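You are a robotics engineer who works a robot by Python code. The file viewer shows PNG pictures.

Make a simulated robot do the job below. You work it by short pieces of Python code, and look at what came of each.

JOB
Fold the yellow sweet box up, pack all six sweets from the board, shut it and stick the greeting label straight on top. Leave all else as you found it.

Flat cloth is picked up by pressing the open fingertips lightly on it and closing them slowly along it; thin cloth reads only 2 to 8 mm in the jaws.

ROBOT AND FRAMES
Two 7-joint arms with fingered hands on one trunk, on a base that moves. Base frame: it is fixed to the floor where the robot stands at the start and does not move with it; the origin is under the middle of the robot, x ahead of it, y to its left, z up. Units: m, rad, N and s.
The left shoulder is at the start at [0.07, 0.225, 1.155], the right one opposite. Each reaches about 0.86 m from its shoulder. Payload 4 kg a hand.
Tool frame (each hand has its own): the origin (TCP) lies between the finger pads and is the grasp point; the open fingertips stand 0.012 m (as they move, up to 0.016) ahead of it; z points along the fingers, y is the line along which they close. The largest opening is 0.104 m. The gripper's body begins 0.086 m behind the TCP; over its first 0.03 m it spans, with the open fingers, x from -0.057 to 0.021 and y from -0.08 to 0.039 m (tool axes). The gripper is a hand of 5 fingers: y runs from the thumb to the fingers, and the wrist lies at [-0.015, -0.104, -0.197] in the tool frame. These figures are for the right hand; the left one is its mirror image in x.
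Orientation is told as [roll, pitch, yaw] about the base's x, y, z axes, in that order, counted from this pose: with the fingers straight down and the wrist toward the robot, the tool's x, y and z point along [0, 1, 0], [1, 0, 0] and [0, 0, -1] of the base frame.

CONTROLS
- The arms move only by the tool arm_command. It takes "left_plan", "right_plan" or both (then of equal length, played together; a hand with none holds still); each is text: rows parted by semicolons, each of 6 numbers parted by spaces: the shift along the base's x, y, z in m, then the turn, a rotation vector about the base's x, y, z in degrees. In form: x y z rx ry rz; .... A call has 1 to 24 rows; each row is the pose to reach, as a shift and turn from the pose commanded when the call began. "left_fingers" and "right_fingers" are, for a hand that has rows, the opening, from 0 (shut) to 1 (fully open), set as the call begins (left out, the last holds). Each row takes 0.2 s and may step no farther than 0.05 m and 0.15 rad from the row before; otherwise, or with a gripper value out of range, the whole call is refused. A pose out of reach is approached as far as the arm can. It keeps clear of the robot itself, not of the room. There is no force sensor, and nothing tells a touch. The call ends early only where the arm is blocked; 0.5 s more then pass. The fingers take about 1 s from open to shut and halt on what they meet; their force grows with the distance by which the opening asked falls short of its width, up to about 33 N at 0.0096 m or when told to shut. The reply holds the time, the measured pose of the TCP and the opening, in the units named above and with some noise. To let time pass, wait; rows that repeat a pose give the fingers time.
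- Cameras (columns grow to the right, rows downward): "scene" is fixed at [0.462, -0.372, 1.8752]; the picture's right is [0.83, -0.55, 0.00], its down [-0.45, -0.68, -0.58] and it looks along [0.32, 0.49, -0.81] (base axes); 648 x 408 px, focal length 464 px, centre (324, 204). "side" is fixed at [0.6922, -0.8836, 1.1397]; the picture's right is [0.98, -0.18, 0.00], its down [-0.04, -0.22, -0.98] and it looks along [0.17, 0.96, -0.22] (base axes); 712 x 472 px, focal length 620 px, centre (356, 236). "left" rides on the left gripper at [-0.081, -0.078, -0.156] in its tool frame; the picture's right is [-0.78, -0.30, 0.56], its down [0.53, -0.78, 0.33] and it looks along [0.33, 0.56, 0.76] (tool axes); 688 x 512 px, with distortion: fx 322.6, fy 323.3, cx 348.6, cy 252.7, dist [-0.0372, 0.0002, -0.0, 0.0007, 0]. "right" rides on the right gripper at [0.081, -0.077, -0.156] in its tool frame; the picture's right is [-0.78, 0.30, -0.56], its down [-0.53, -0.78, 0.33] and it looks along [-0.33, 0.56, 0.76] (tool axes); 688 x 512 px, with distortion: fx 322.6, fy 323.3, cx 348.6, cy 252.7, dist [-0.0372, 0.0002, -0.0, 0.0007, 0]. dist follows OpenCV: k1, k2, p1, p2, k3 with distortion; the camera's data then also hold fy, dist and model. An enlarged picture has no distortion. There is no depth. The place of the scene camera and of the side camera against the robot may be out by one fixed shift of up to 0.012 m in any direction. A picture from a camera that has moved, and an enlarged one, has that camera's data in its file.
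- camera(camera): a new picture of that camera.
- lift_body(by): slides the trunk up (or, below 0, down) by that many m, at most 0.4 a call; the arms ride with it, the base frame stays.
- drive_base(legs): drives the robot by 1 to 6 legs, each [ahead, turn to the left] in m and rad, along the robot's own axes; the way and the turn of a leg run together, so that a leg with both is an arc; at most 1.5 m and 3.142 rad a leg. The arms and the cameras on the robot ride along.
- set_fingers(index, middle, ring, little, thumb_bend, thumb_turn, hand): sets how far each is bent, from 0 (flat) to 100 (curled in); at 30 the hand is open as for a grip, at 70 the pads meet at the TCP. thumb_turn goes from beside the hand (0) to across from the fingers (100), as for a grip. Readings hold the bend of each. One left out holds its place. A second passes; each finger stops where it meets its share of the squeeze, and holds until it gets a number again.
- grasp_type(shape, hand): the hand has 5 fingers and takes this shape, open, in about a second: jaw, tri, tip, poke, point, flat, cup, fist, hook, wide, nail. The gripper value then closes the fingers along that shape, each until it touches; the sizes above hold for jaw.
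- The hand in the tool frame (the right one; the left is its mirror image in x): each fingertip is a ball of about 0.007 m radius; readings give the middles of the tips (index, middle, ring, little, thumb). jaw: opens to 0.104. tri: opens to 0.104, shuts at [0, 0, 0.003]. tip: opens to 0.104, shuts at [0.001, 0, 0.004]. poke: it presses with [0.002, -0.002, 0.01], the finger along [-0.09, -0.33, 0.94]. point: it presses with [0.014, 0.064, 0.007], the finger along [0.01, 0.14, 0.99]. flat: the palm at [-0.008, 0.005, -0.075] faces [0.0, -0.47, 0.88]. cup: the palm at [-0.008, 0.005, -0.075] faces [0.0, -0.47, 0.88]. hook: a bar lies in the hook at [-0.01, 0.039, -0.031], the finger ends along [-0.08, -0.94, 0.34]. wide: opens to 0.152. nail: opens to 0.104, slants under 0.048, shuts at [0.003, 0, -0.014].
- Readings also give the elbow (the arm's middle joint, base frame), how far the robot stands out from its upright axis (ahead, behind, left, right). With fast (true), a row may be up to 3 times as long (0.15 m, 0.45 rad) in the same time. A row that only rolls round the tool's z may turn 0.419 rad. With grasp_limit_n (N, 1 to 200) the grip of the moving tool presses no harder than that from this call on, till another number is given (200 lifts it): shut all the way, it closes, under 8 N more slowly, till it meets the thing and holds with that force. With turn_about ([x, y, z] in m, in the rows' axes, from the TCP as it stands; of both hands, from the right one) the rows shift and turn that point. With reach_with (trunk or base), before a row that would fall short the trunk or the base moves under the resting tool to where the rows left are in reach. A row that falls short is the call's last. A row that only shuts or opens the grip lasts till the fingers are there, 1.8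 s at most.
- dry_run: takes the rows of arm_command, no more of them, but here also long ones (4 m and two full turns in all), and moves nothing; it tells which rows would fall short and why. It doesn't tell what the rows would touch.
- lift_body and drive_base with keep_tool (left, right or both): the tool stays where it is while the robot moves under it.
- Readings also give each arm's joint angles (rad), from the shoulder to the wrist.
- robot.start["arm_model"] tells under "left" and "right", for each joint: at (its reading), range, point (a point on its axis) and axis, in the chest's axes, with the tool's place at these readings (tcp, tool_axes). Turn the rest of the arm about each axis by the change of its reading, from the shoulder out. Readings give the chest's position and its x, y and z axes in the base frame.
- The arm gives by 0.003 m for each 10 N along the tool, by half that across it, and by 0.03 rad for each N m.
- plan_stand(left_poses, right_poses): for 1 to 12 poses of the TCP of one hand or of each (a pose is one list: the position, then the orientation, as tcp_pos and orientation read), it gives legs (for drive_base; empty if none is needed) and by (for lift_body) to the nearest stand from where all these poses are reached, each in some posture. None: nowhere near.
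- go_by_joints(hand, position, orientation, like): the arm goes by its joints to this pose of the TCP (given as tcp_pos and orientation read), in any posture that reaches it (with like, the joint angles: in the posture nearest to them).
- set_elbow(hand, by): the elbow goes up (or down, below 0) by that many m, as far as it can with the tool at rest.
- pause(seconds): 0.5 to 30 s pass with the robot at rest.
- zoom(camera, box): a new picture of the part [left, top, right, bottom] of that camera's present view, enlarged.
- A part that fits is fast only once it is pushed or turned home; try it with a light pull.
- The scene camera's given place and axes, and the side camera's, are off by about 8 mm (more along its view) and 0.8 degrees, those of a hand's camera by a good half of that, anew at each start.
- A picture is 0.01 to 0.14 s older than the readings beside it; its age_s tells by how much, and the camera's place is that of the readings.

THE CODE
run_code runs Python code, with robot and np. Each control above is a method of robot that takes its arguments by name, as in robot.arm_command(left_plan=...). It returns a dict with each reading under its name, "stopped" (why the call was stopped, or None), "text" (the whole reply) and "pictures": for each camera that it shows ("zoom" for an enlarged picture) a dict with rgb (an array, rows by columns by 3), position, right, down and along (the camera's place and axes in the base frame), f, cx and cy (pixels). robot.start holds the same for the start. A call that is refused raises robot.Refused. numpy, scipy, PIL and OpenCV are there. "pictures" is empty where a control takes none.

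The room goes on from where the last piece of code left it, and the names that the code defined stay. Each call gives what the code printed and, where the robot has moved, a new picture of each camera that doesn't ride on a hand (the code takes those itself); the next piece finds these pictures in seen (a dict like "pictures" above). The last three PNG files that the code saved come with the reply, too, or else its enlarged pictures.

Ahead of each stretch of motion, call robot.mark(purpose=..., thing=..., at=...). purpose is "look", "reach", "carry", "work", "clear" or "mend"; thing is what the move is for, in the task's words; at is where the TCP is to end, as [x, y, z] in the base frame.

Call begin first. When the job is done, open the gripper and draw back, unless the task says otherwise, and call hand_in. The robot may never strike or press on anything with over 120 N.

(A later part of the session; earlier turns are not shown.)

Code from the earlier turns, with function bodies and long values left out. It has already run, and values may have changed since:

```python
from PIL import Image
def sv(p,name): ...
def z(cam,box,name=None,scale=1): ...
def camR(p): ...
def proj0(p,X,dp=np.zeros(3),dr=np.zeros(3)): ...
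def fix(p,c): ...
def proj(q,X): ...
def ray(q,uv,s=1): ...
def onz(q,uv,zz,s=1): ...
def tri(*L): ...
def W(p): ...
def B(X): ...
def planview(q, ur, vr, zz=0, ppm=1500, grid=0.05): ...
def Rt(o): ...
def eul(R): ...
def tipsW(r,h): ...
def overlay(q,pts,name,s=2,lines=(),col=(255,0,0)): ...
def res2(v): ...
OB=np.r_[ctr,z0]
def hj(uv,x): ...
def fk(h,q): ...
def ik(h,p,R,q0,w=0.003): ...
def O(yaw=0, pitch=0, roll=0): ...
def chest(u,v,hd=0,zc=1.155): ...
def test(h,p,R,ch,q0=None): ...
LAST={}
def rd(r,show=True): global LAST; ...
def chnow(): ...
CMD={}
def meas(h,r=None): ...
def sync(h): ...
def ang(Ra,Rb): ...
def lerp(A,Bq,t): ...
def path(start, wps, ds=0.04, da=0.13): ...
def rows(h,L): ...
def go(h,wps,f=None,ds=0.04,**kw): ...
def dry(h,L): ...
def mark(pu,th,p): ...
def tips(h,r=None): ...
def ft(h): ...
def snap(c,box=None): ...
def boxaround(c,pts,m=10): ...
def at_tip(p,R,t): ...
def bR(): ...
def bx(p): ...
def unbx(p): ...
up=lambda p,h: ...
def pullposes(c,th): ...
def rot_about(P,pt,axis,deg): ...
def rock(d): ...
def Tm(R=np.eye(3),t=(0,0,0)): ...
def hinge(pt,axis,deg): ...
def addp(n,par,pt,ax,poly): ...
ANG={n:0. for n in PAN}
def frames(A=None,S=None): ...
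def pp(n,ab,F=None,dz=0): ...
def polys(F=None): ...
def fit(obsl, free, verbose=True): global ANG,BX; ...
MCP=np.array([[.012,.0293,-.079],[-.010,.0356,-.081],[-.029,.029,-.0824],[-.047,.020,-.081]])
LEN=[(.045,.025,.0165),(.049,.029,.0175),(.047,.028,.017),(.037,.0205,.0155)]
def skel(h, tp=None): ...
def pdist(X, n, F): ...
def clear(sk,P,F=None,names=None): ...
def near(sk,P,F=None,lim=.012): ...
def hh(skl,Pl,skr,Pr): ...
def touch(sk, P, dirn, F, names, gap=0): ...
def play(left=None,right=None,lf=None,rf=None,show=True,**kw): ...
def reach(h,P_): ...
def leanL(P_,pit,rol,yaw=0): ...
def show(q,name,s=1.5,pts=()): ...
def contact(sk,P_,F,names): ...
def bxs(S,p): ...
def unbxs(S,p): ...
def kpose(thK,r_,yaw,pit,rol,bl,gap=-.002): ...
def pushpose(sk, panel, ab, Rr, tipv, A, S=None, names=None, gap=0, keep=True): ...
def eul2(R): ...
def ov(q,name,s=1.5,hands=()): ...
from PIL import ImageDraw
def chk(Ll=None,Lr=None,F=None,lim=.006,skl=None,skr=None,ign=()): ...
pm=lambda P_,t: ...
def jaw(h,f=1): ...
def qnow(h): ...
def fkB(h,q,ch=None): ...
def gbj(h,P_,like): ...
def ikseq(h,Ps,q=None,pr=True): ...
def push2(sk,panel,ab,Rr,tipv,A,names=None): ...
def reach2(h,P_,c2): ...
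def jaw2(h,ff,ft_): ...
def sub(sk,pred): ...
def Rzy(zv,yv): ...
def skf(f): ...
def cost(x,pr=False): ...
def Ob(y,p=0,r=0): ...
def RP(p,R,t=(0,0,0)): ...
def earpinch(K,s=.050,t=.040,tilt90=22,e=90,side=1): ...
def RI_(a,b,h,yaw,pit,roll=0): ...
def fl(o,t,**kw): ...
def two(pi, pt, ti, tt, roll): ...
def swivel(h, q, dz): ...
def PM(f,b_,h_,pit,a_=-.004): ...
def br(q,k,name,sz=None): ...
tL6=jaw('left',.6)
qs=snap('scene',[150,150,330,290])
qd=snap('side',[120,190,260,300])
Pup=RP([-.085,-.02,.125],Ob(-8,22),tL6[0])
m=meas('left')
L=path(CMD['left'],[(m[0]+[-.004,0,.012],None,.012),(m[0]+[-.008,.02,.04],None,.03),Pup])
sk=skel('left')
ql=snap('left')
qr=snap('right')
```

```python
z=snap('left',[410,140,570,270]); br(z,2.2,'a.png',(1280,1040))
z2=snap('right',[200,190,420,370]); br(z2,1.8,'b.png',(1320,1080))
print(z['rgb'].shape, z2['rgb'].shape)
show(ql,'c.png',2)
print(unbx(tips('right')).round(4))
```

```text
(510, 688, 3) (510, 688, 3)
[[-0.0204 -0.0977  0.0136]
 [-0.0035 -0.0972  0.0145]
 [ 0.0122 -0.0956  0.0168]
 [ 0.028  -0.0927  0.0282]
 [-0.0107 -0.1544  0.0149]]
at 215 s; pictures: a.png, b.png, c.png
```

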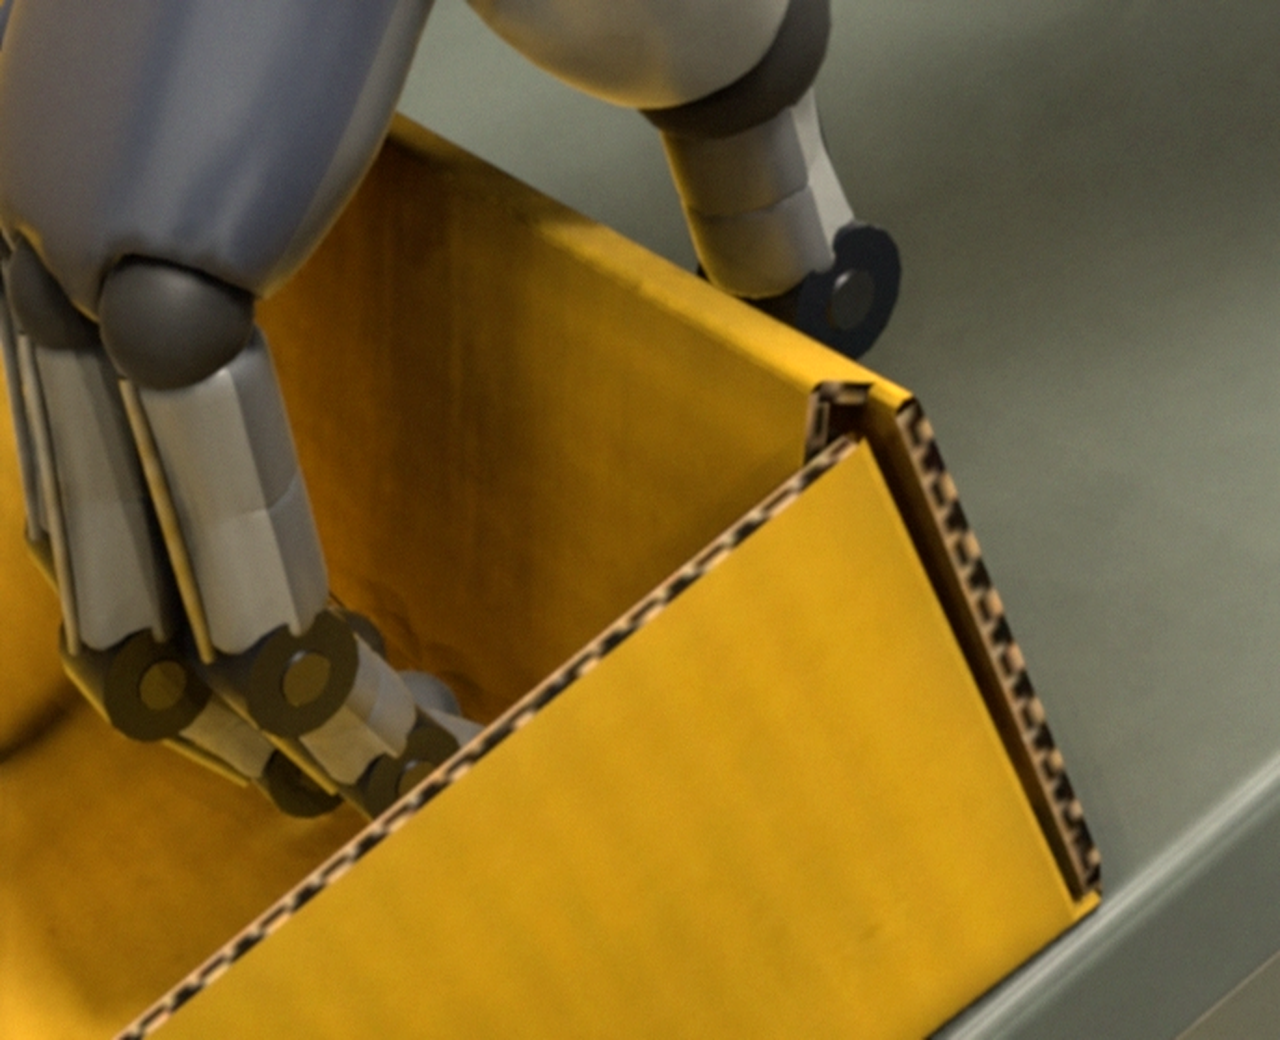

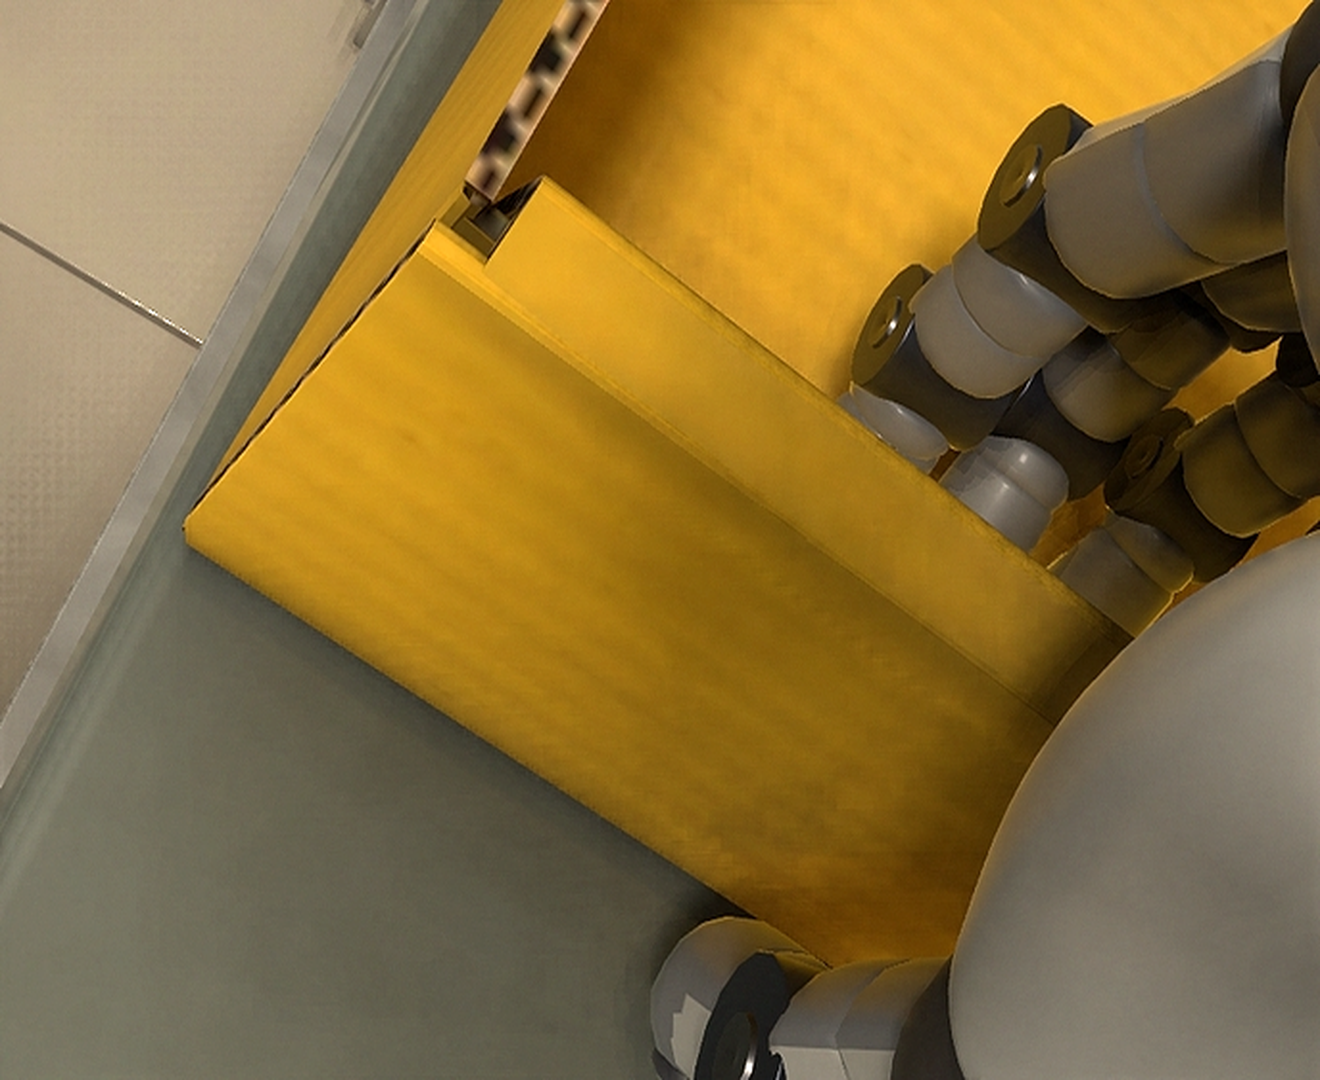

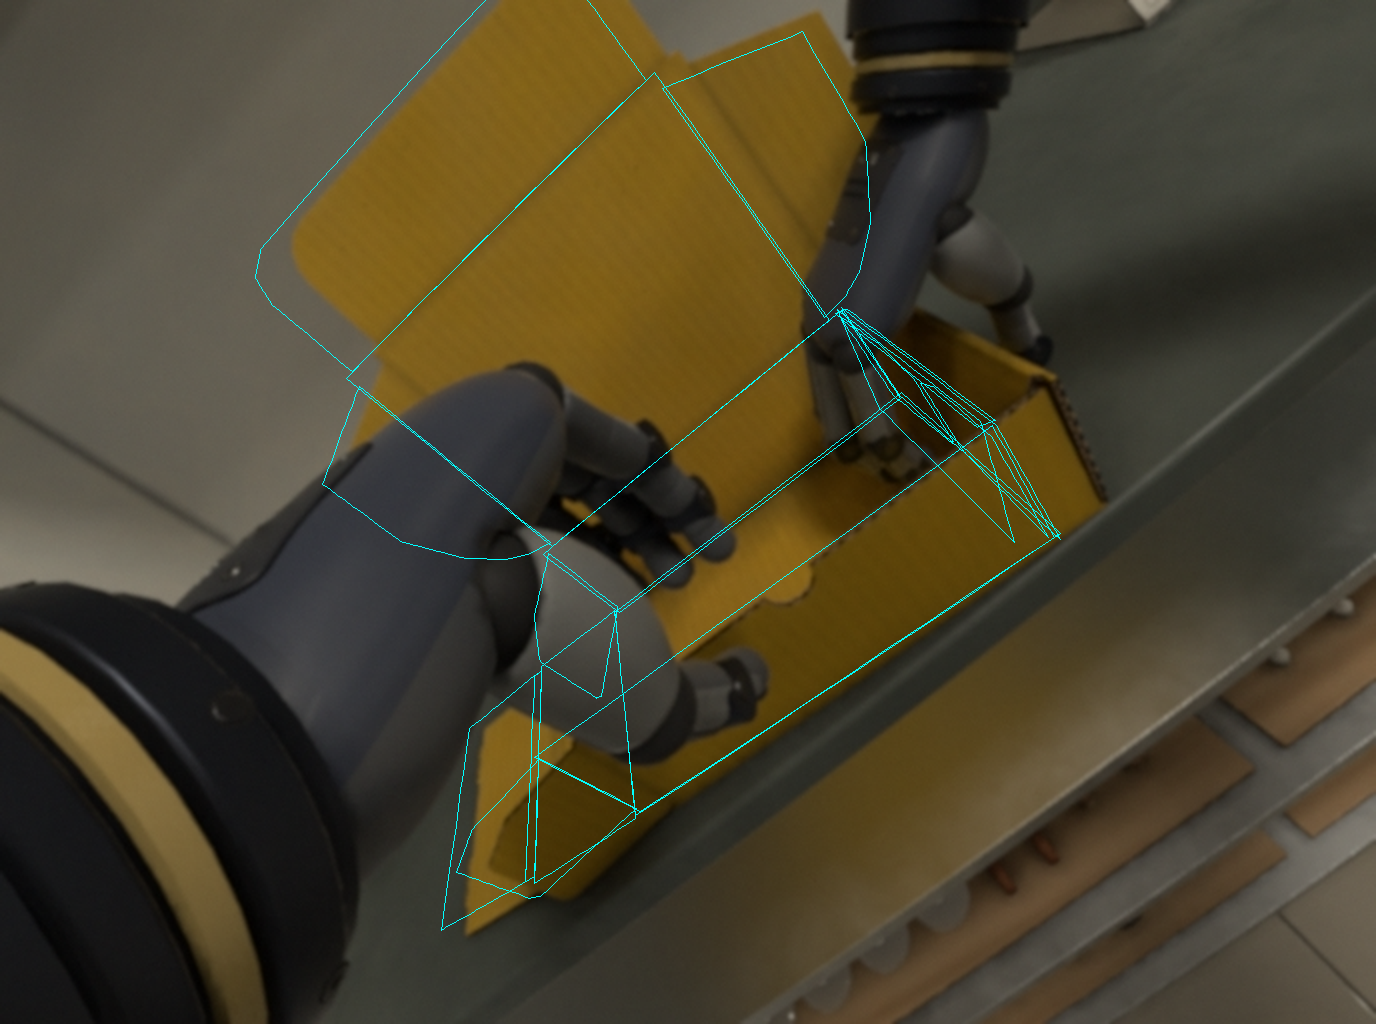

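```python
qs=snap('scene',[150,150,330,290]); qd=snap('side',[120,190,260,300])
show(qs,'a.png',2); br(qd,1.8,'b.png',(1424,944))
br(z,4,'c.png',(1376,1020))
print(LAST['text'])
```

```text
clock: 215.2
left_tcp_pos: [0.4558, 0.3026, 0.9389]
left_orientation: [-0.004, -0.381, 0.113]
left_gripper_width: 0.0282
left_shape: jaw
left_bend: [59.0, 59.0, 59.0, 59.0, 58.0, 100.0]
left_fingertips: [[-0.0062, 0.0214, 0.004], [0.0105, 0.0208, 0.0044], [0.0276, 0.0218, -0.0001], [0.0427, 0.0239, -0.0123], [0.0, -0.0224, 0.0028]]
left_joint angles: [1.101, 1.065, -1.354, 2.421, 0.312, -1.194, 1.286]
left_elbow: [0.097, 0.5499, 1.0766]
right_tcp_pos: [0.5879, 0.2185, 0.841]
right_orientation: [0.007, 0.003, 1.887]
right_gripper_width: 0.0426
right_shape: jaw
right_bend: [54.0, 54.0, 54.0, 54.0, 53.0, 100.0]
right_fingertips: [[0.0061, 0.0285, 0.0037], [-0.0108, 0.0278, 0.0027], [-0.0265, 0.0283, 0.0003], [-0.0424, 0.0301, -0.0112], [0.0003, -0.0288, 0.0026]]
right_joint angles: [1.436, 0.264, -1.717, 1.127, 2.039, -0.892, -0.901]
right_elbow: [0.5131, -0.1502, 1.1068]
left joints allow a turn about the tool's z of: [4.363, -0.873]
right joints allow a turn about the tool's z of: [0.524, -0.698]
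trunk travel left (down, up): [-0.65, 0.29]
robot x, y, heading: [0.0499, -0.0035, 0.33]
stands out: [0.655, 0.27, 0.571, 0.365]
chest position: [0.0473, -0.0032, 1.1536]
chest axes: [[0.9446, 0.3282, -0.0005], [-0.3282, 0.9446, 0.0001], [0.0005, 0.0, 1.0]]
at 215 s; pictures: a.png, b.png, c.png
```

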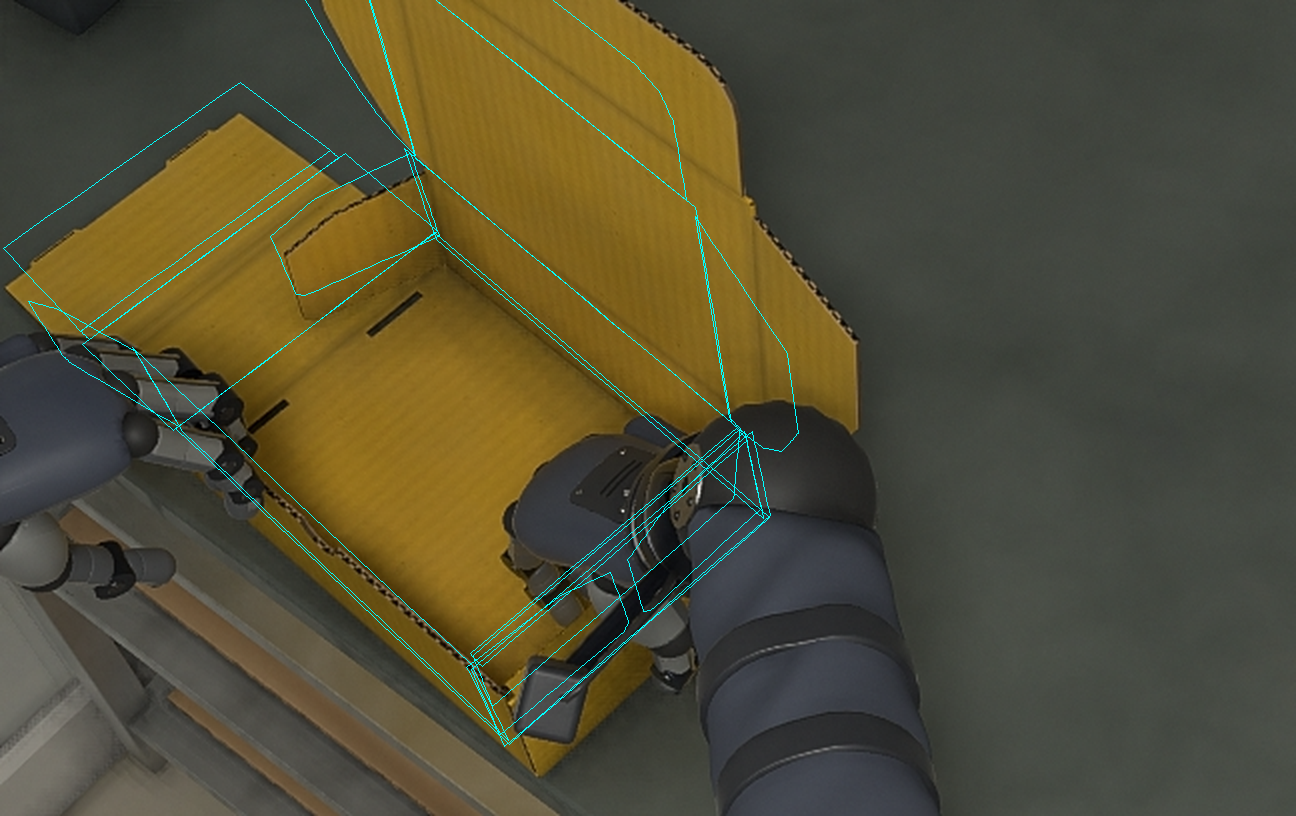

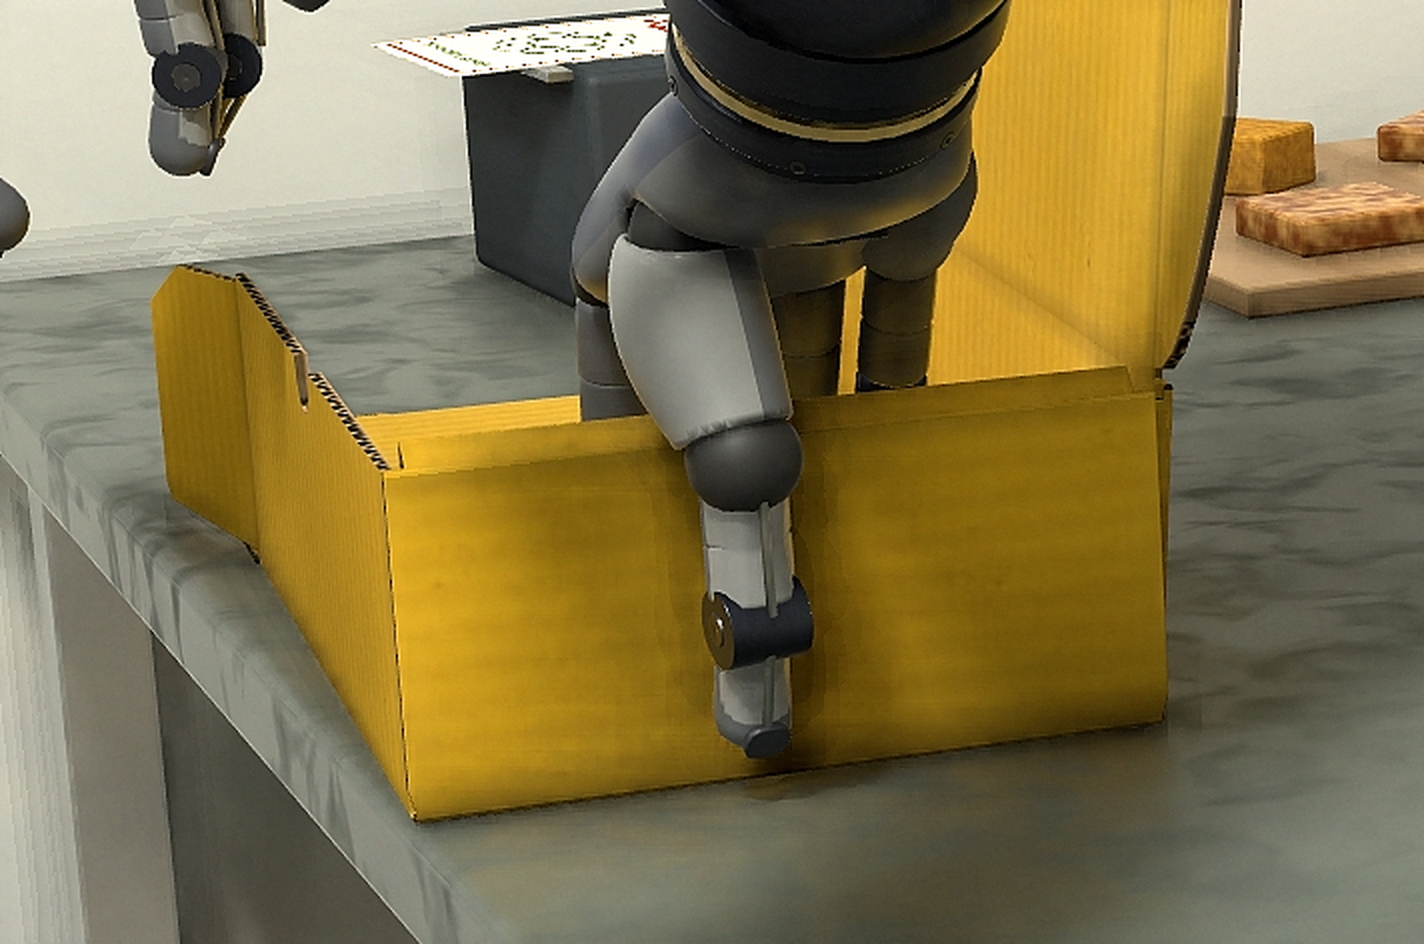

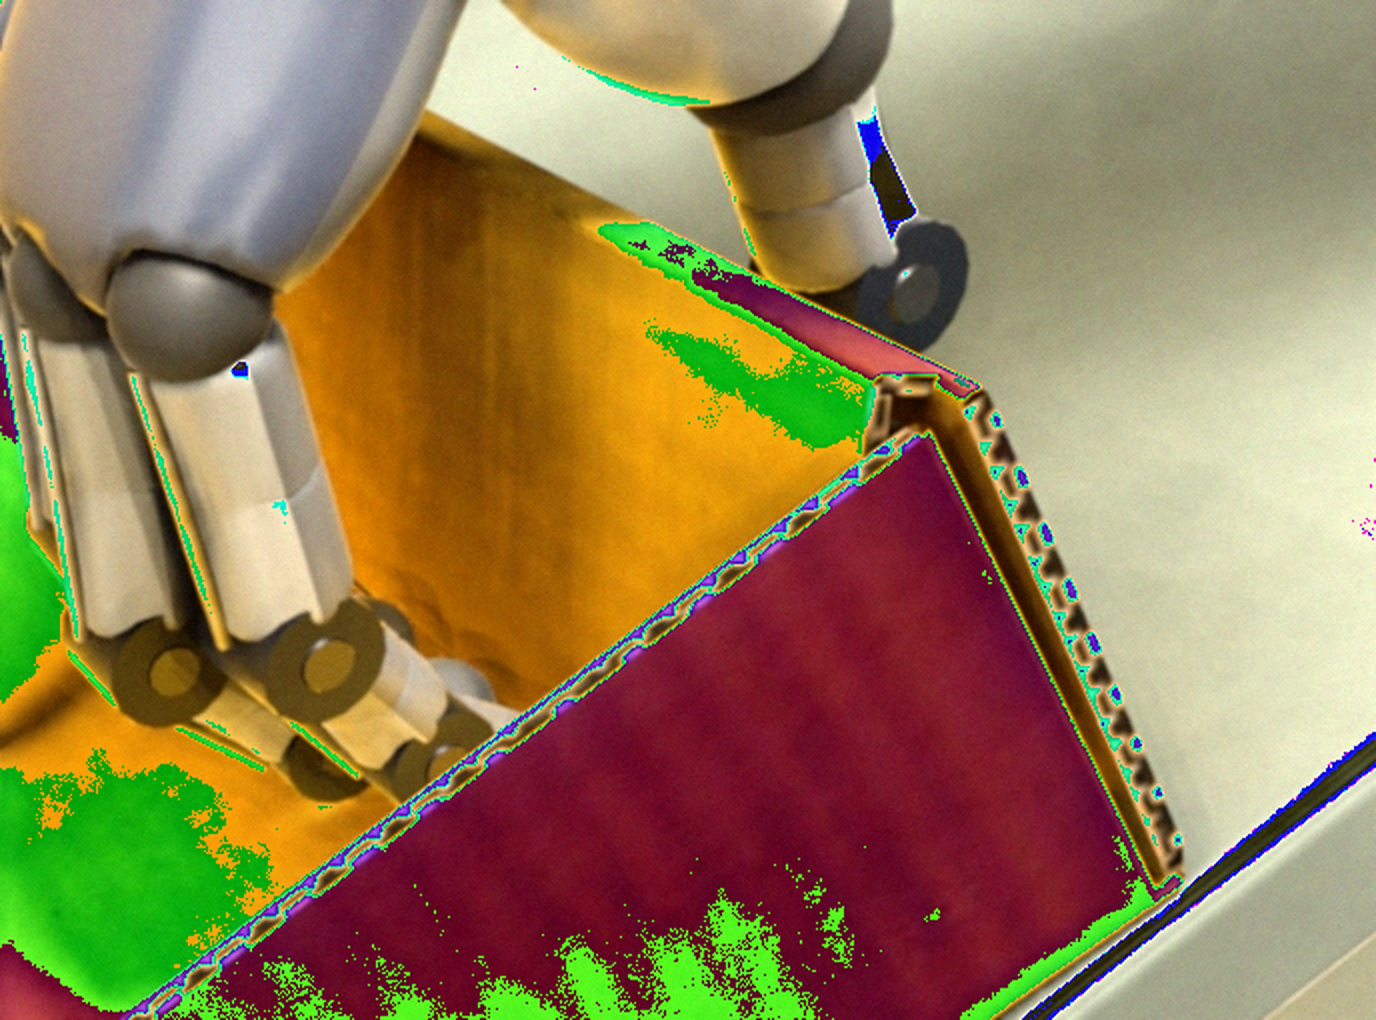

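```python
def br(q,k,name,sz=None):
    im=Image.fromarray(np.clip(q['rgb'].astype(float)*k,0,255).astype('uint8')); (im.resize(sz,Image.LANCZOS) if sz else im).save(name)
fit([(qs,2,'iL',(.0702,.264),(239,114)),(qs,2,'iL',(-.0702,.264),(6,288)),(qs,2,'base',(.0405,.1113),(394,313)),(qs,2,'oR',(-.0775,-.118),(538,776),-.0015),
     (qd,2,'oR',(-.0775,-.118),(415,820),-.003),(qd,2,'oR',(.0775,-.118),(1165,721),-.003),(qd,2,'oR',(-.0775,-.189),(386,472),-.003),
     (ql,2,'oR',(-.0775,-.118),(1110,500),-.003),(ql,2,'iL',(-.0702,.264),(467,935)),(ql,2,'oR',(-.0775,-.189),(1057,378),-.003),(qr,2,'oR',(-.0775,-.118),(444,556),-.003),(qr,2,'oR',(-.0775,-.189),(531,458),-.003),
     (qr,2,'base',(.0405,.1113),(878,322)),(qr,2,'base',(-.0405,.1113),(766,217))],['u','v','th','oR'])
ANG.update(bR=62,iR=88,K=87,lid=-5)
show(qs,'a.png',2)
zz=snap('left',[380,60,580,260]); ov(zz,'b.png',2,hands=[(skel('right'),meas('right'))]); show(zz,'c.png',2)
print(MCP,LEN); print(unbx(tips('right')).round(4))
```

```text
{'u': np.float64(-58.5), 'v': np.float64(-64.5), 'th': np.float64(-3.3), 'oR': np.float64(89.0)} res mm [1.2 0.9 1.5 1.6 0.7 2.3 1.2 1.6 2.  0.4 1.9 0.7 1.2 2.2]
[[ 0.012   0.0293 -0.079 ]
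 [-0.01    0.0356 -0.081 ]
 [-0.029   0.029  -0.0824]
 [-0.047   0.02   -0.081 ]] [(0.045, 0.025, 0.0165), (0.049, 0.029, 0.0175), (0.047, 0.028, 0.017), (0.037, 0.0205, 0.0155)]
[[-0.0201 -0.0785  0.0136]
 [-0.0032 -0.0786  0.0145]
 [ 0.0125 -0.0776  0.0168]
 [ 0.0284 -0.0752  0.0282]
 [-0.0124 -0.1356  0.0149]]
at 215 s; pictures: a.png, b.png, c.png
```

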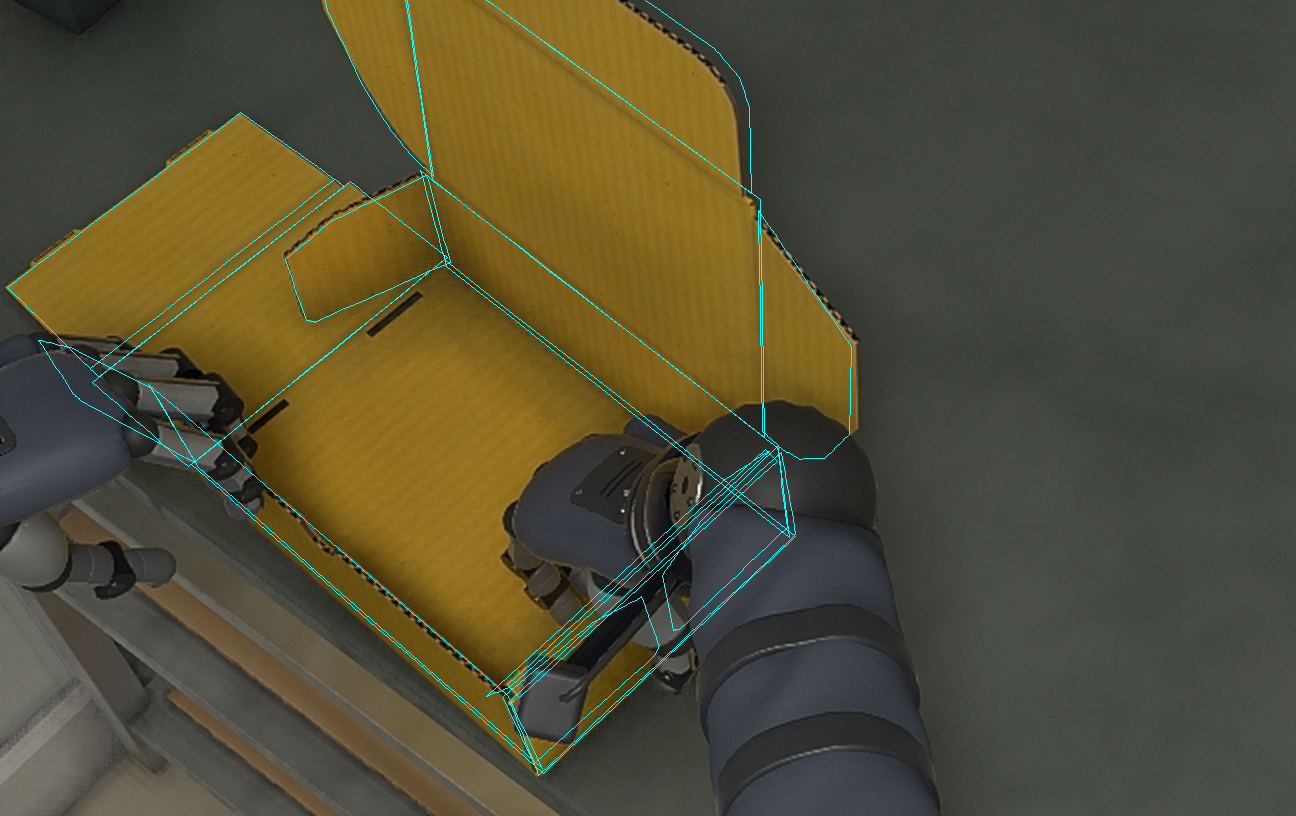

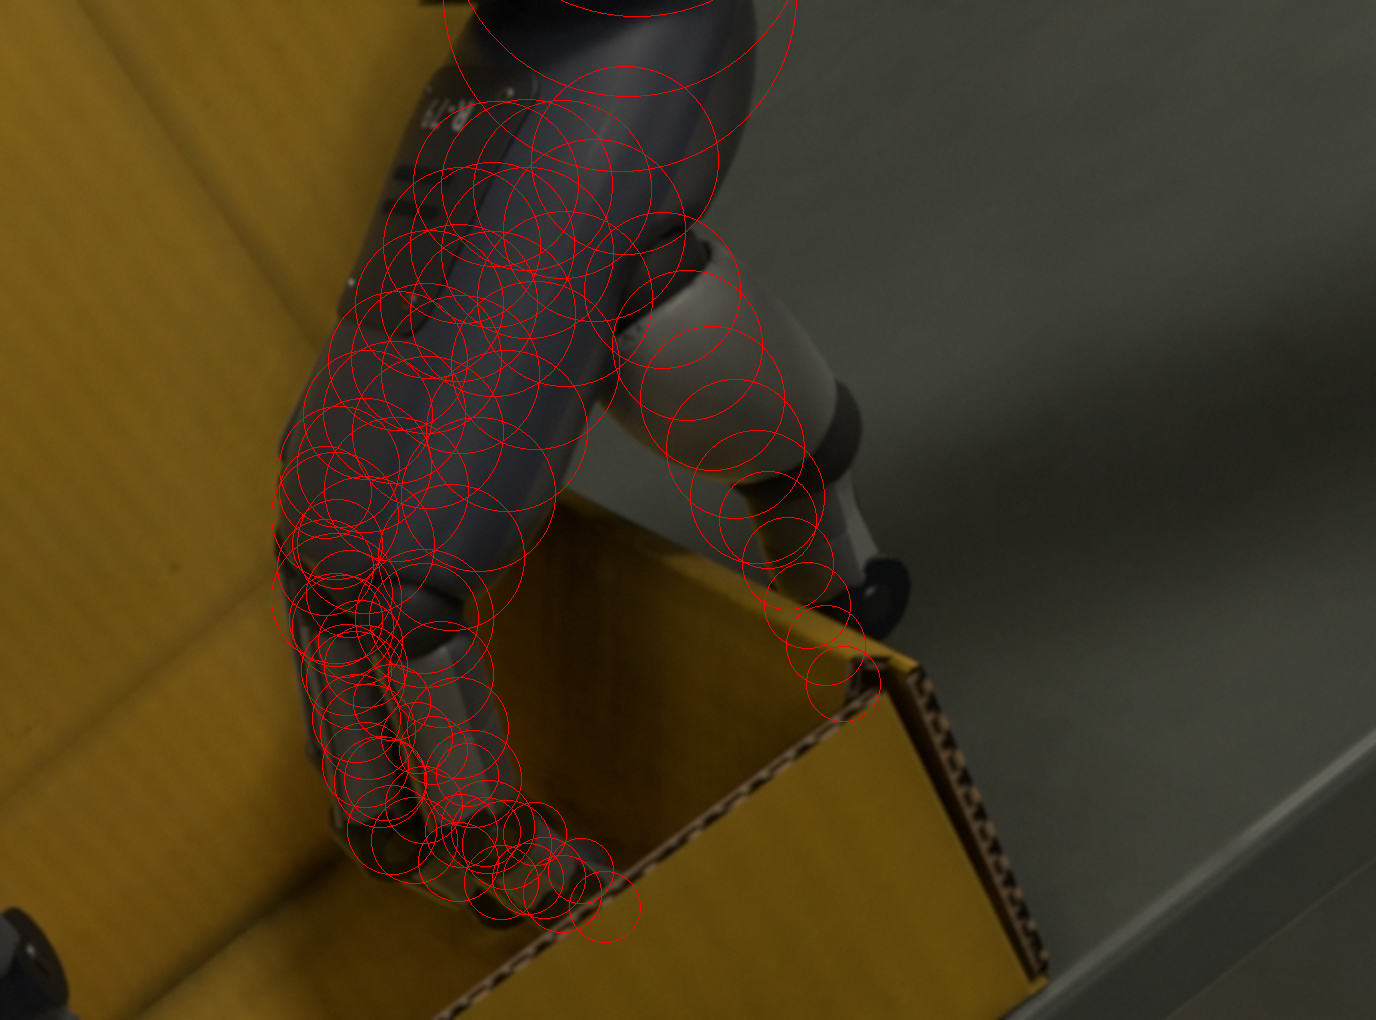

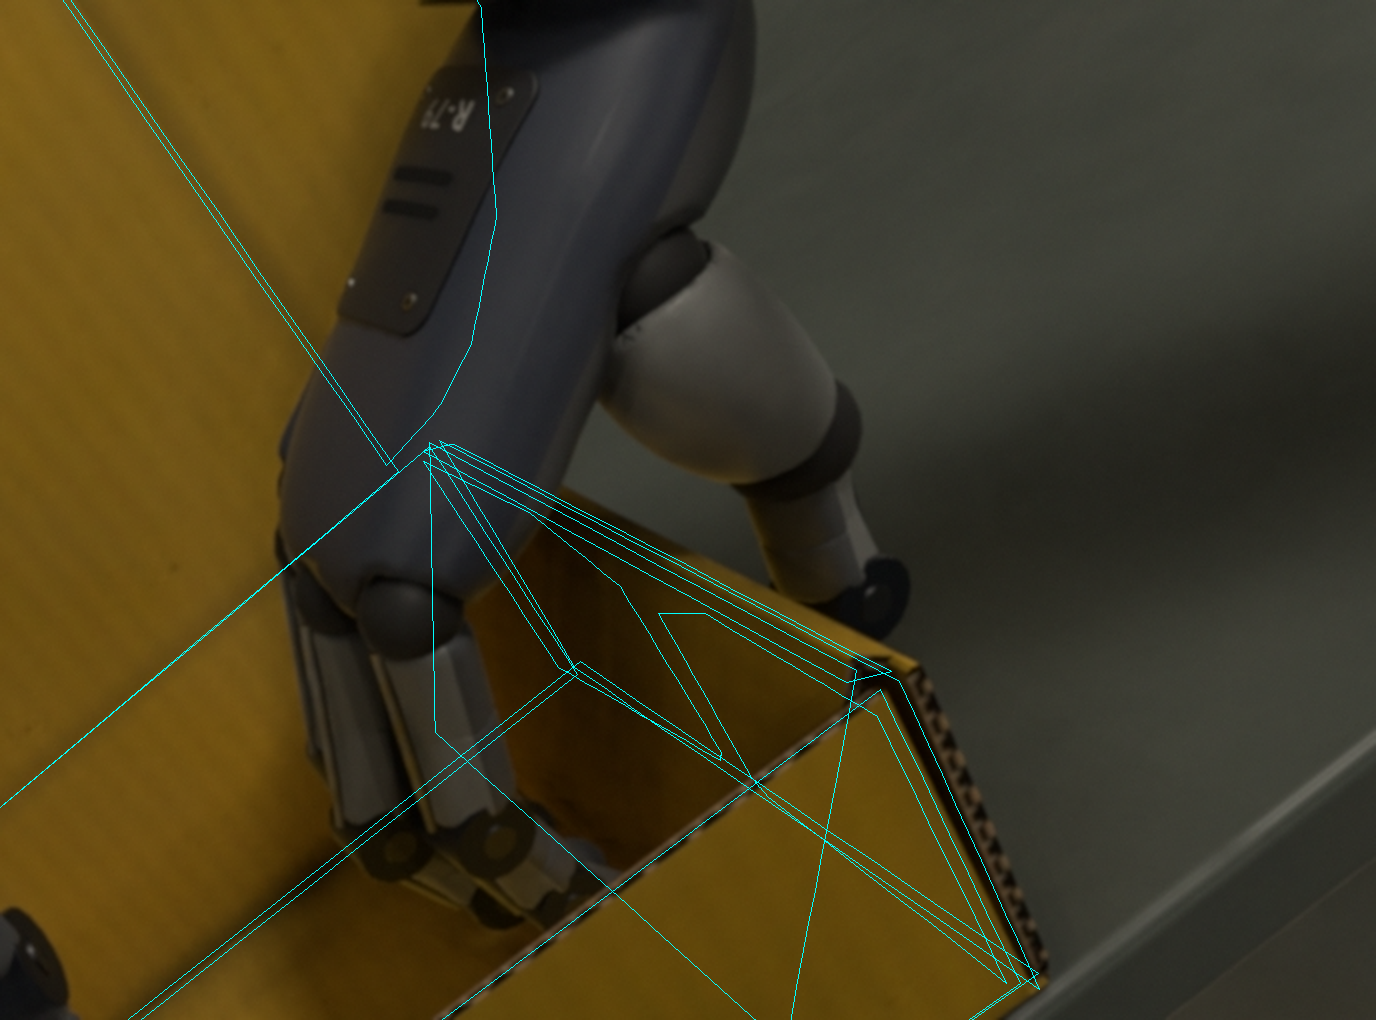

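```python
def side2d(items,name,A=None,sc=4000):
    im=Image.new('RGB',(1400,800),'white'); d=ImageDraw.Draw(im)
    for k,(sk,P_,F) in enumerate(items):
        ox=240+k*460; T=lambda b,h:(ox-(b+.115)*sc*.8,700-h*sc*.8)
        X=unbx(P_[0]+sk[0]@P_[1].T)
        for x,r_,t in zip(X,sk[1],sk[2]):
            if t in('cam','wrist'): continue
            c={'i':'red','m':'orange','r':'green','l':'blue','t':'purple','p':'gray'}[t[0]]; p=T(x[1],x[2]); rr=r_*sc*.8
            d.ellipse([p[0]-rr,p[1]-rr,p[0]+rr,p[1]+rr],outline=c)
        pts=[unbx(pp(n,ab,F)) for n,ab in (('base',(0,-.05)),('oR',(0,-.118)),('oR',(0,-.1895)),('bR',(0,-.196)),('iR',(0,-.264)))]
        d.line([T(p[1],p[2]) for p in pts],fill='black',width=9)
    im.save(name)
its=[]
for pit in (20,30,40):
    Rr=Ob(90,pit); A=fl(90,180,bR=70,iR=110); F=frames(A)
    # opening so that tips are 0.0187 apart along b
    for f in np.arange(0,.3,.002):
        t=jaw('right',f); dd=(Rr@(t[1]-t[4]))@bR()[:,1]
        if dd>.0187: break
    sk=skel('right',t)
    P_=RP([0,-.1053,.04],Rr,t[1])
    for hh_ in np.arange(.05,0,-.0005):
        P_=RP([0,-.1053,hh_],Rr,t[1]); c=clear(sk,P_,F,['bR'])['bR']
        if c[0]<0: break
    print(pit,round(f,3),'mid tip h',round(hh_,4),c,unbx(P_[0]+t@Rr.T).round(4).tolist(),reach('right',P_)); ikseq('right',[P_])
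    its.append((sk,P_,F))
side2d(its,'a.png')
```

```text
20 0.044 mid tip h 0.05 (-0.004, 'lit3') [[-0.017, -0.1053, 0.05], [-0.0, -0.1053, 0.05], [0.016, -0.1057, 0.0541], [0.031, -0.1083, 0.0663], [-0.011, -0.1241, 0.0443]] 0.544
   [ 1.28  0.45 -1.48  1.24  2.2  -0.81 -1.13] 0.0 [-0.3  -0.55  0.24] 0.544
30 0.058 mid tip h 0.05 (-0.007, 'lit3') [[-0.017, -0.1053, 0.0501], [-0.0, -0.1053, 0.05], [0.0161, -0.1064, 0.054], [0.0311, -0.1112, 0.0656], [-0.011, -0.124, 0.0404]] 0.548
   [ 1.14  0.47 -1.33  1.22  2.31 -0.82 -1.32] 0.0001 [-0.32 -0.56  0.21] 0.548
40 0.082 mid tip h 0.05 (-0.0079, 'idx2') [[-0.017, -0.1054, 0.0501], [0.0, -0.1053, 0.05], [0.0161, -0.1071, 0.0537], [0.0311, -0.114, 0.0644], [-0.011, -0.124, 0.0357]] 0.558
   [ 1.    0.45 -1.18  1.16  2.42 -0.88 -1.51] 0.0001 [-0.33 -0.55  0.17] 0.558
at 215 s; pictures: a.png
```

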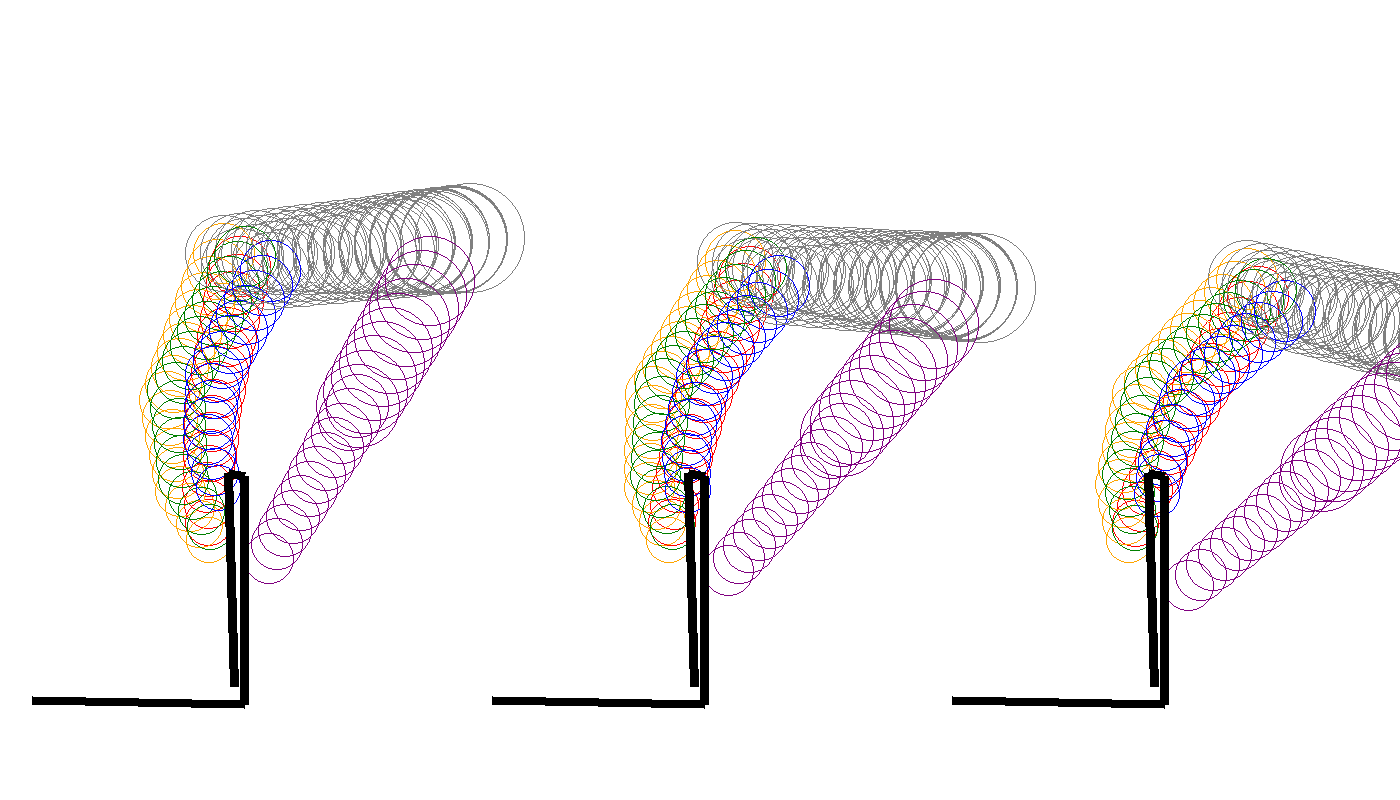

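```python
h0=OB[2]
for uv in [(444,560),(560,632),(645,684)]: print('bottom',unbx(B(onz(qr,uv,h0-.003,2))).round(4))
s2=1320/688
def z2p(uv): return (uv[0]/ (1320/688), uv[1]/(1080/510))
def zp(uv): return (uv[0]/(1280/688), uv[1]/(1040/510))
X,e=tri((z2,z2p((541,177)),1),(z,zp((815,385)),1)); print('ridge front end',unbx(B(X)).round(4),e)
X,e=tri((z2,z2p((436,222)),1),(z,zp((893,410)),1)); print('outer top inner corner',unbx(B(X)).round(4),e)
X,e=tri((z2,z2p((417,247)),1),(z,zp((915,398)),1)); print('outer top outer corner',unbx(B(X)).round(4),e)
X,e=tri((z2,z2p((186,535)),1),(z,zp((1100,900)),1)); print('outer bottom corner',unbx(B(X)).round(4),e)
ov(qr,'a.png',2,hands=[(skel('right'),meas('right'))])
```

```text
bottom [-0.0755 -0.1189 -0.003 ]
bottom [-0.0373 -0.1195 -0.003 ]
bottom [-0.0062 -0.12   -0.003 ]
ridge front end [-0.0727 -0.1152  0.0745] [0.0001 0.0001]
outer top inner corner [-0.0766 -0.1193  0.0693] [0. 0.]
outer top outer corner [-0.0768 -0.1214  0.0689] [0. 0.]
outer bottom corner [-0.0758 -0.1188 -0.0032] [0.0001 0.0001]
at 215 s; pictures: a.png
```

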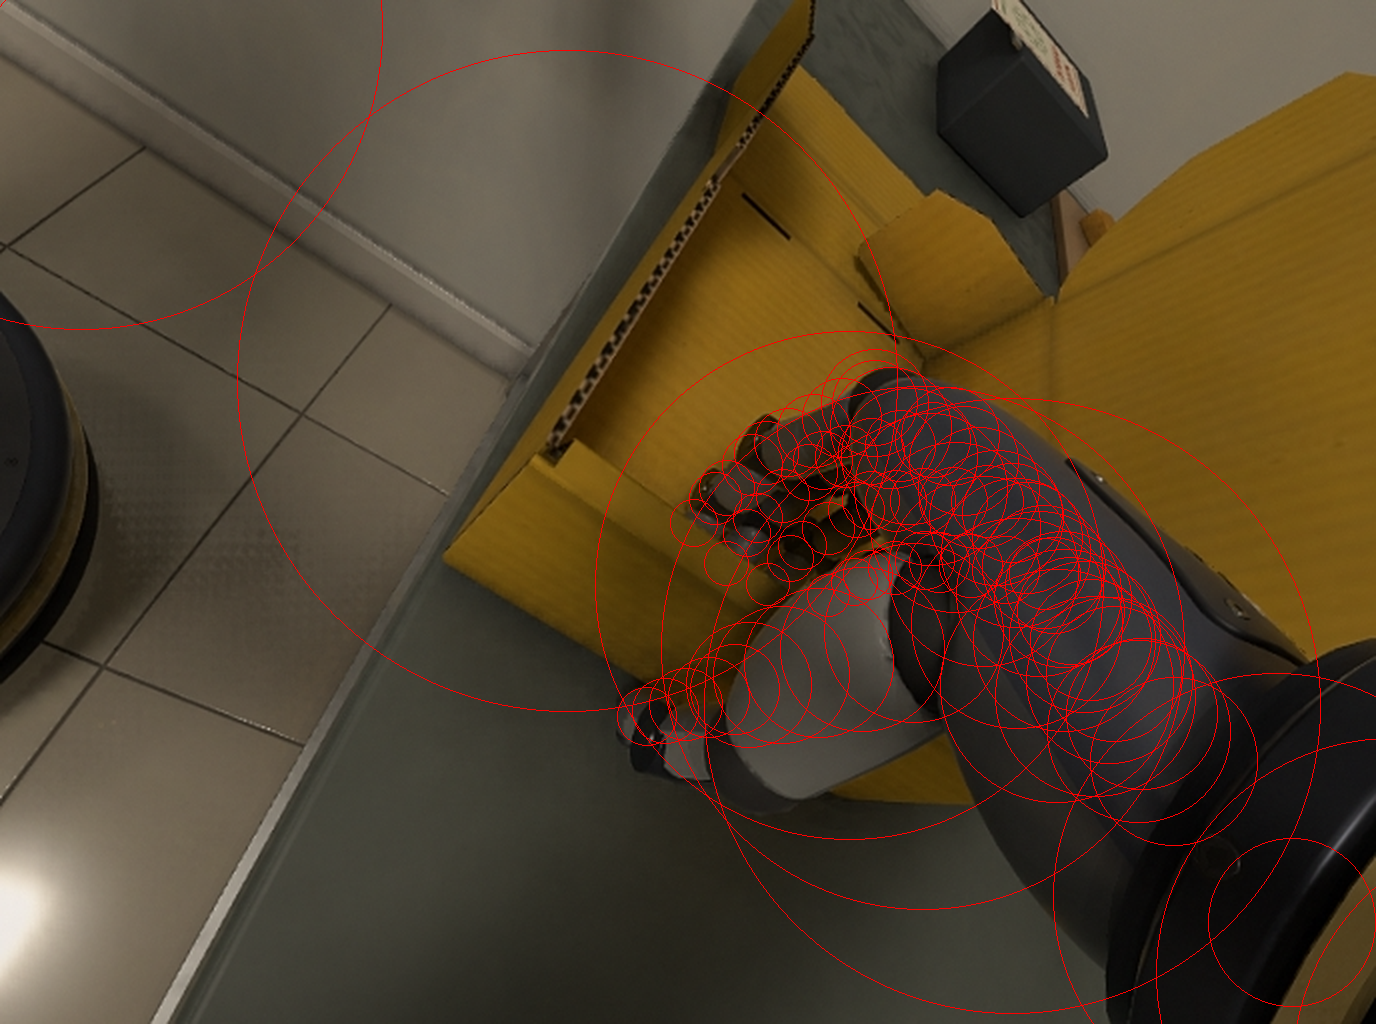

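```python
mark('mend','right side wall of the box (tabs not caught)',bx([-.054,-.111,.09]))
r=robot.grasp_type(shape='point',hand='left'); rd(r); ft('left')
tLp=np.array(LAST['left_fingertips'][0]); skLp=skel('left')
PRp=RP([-.008,-.1147,.020],Ob(90,0))
Rl=Ob(-8,-5)
Phov=RP([-.054,-.1113,.094],Rl,tLp)
Ll=path(CMD['left'],[(Phov[0]+[-.01,.02,.012],Rl),Phov])
Lr=path(CMD['right'],[(PRp[0]+[0,0,.002],PRp[1],.003)]); Lr+= [Lr[-1]]*(len(Ll)-len(Lr)-1)+[PRp]
chk(Ll,Lr,skl=skLp,skr=skel('right',jaw('right',.05)),ign=('iR','oR','bR','eFR','eKR'))
ikseq('left',[Ll[-1]]); dry('left',Ll)
```

```text
t 216.8 stopped: None chest [-0.662 -0.199  0.33 ]
  left [-0.1745 -0.047   0.115 ] ypr [-12.9  21.8  -0.3] w 0.0002 q [ 1.1   1.06 -1.36  2.42  0.31 -1.2   1.29] el [-0.43  0.3   0.26]
  right [-0.0778 -0.1702  0.0174] ypr [88.7 -0.2  0.3] w 0.0421 q [ 1.44  0.26 -1.72  1.13  2.04 -0.89 -0.9 ] el [-0.27 -0.49  0.28]
left point [27.0, 97.0, 98.0, 96.0, 98.0, 59.0] [[-0.0143, 0.0656, -0.0009], [0.0096, -0.0075, -0.0531], [0.0251, -0.0094, -0.0592], [0.0381, -0.0111, -0.0616], [-0.0194, 0.0332, -0.0265]]
0 L 0.274 {} R 0.562 {} (0.051, 'idx3', 'palm')
1 L 0.292 {} R 0.561 {} (0.036, 'idx3', 'palm')
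2 L 0.315 {} R 0.56 {} (0.027, 'idx3', 'palm')
3 L 0.341 {} R 0.559 {} (0.027, 'idx3', 'palm')
4 L 0.358 {} R 0.559 {} (0.019, 'idx3', 'palm')
   [ 1.27  0.58 -1.33  2.08  0.86 -1.57  1.22] 0.0001 [-0.31  0.19  0.25] 0.358
dry left 5 every row is in reach
at 217 s; pictures: scene, side
```

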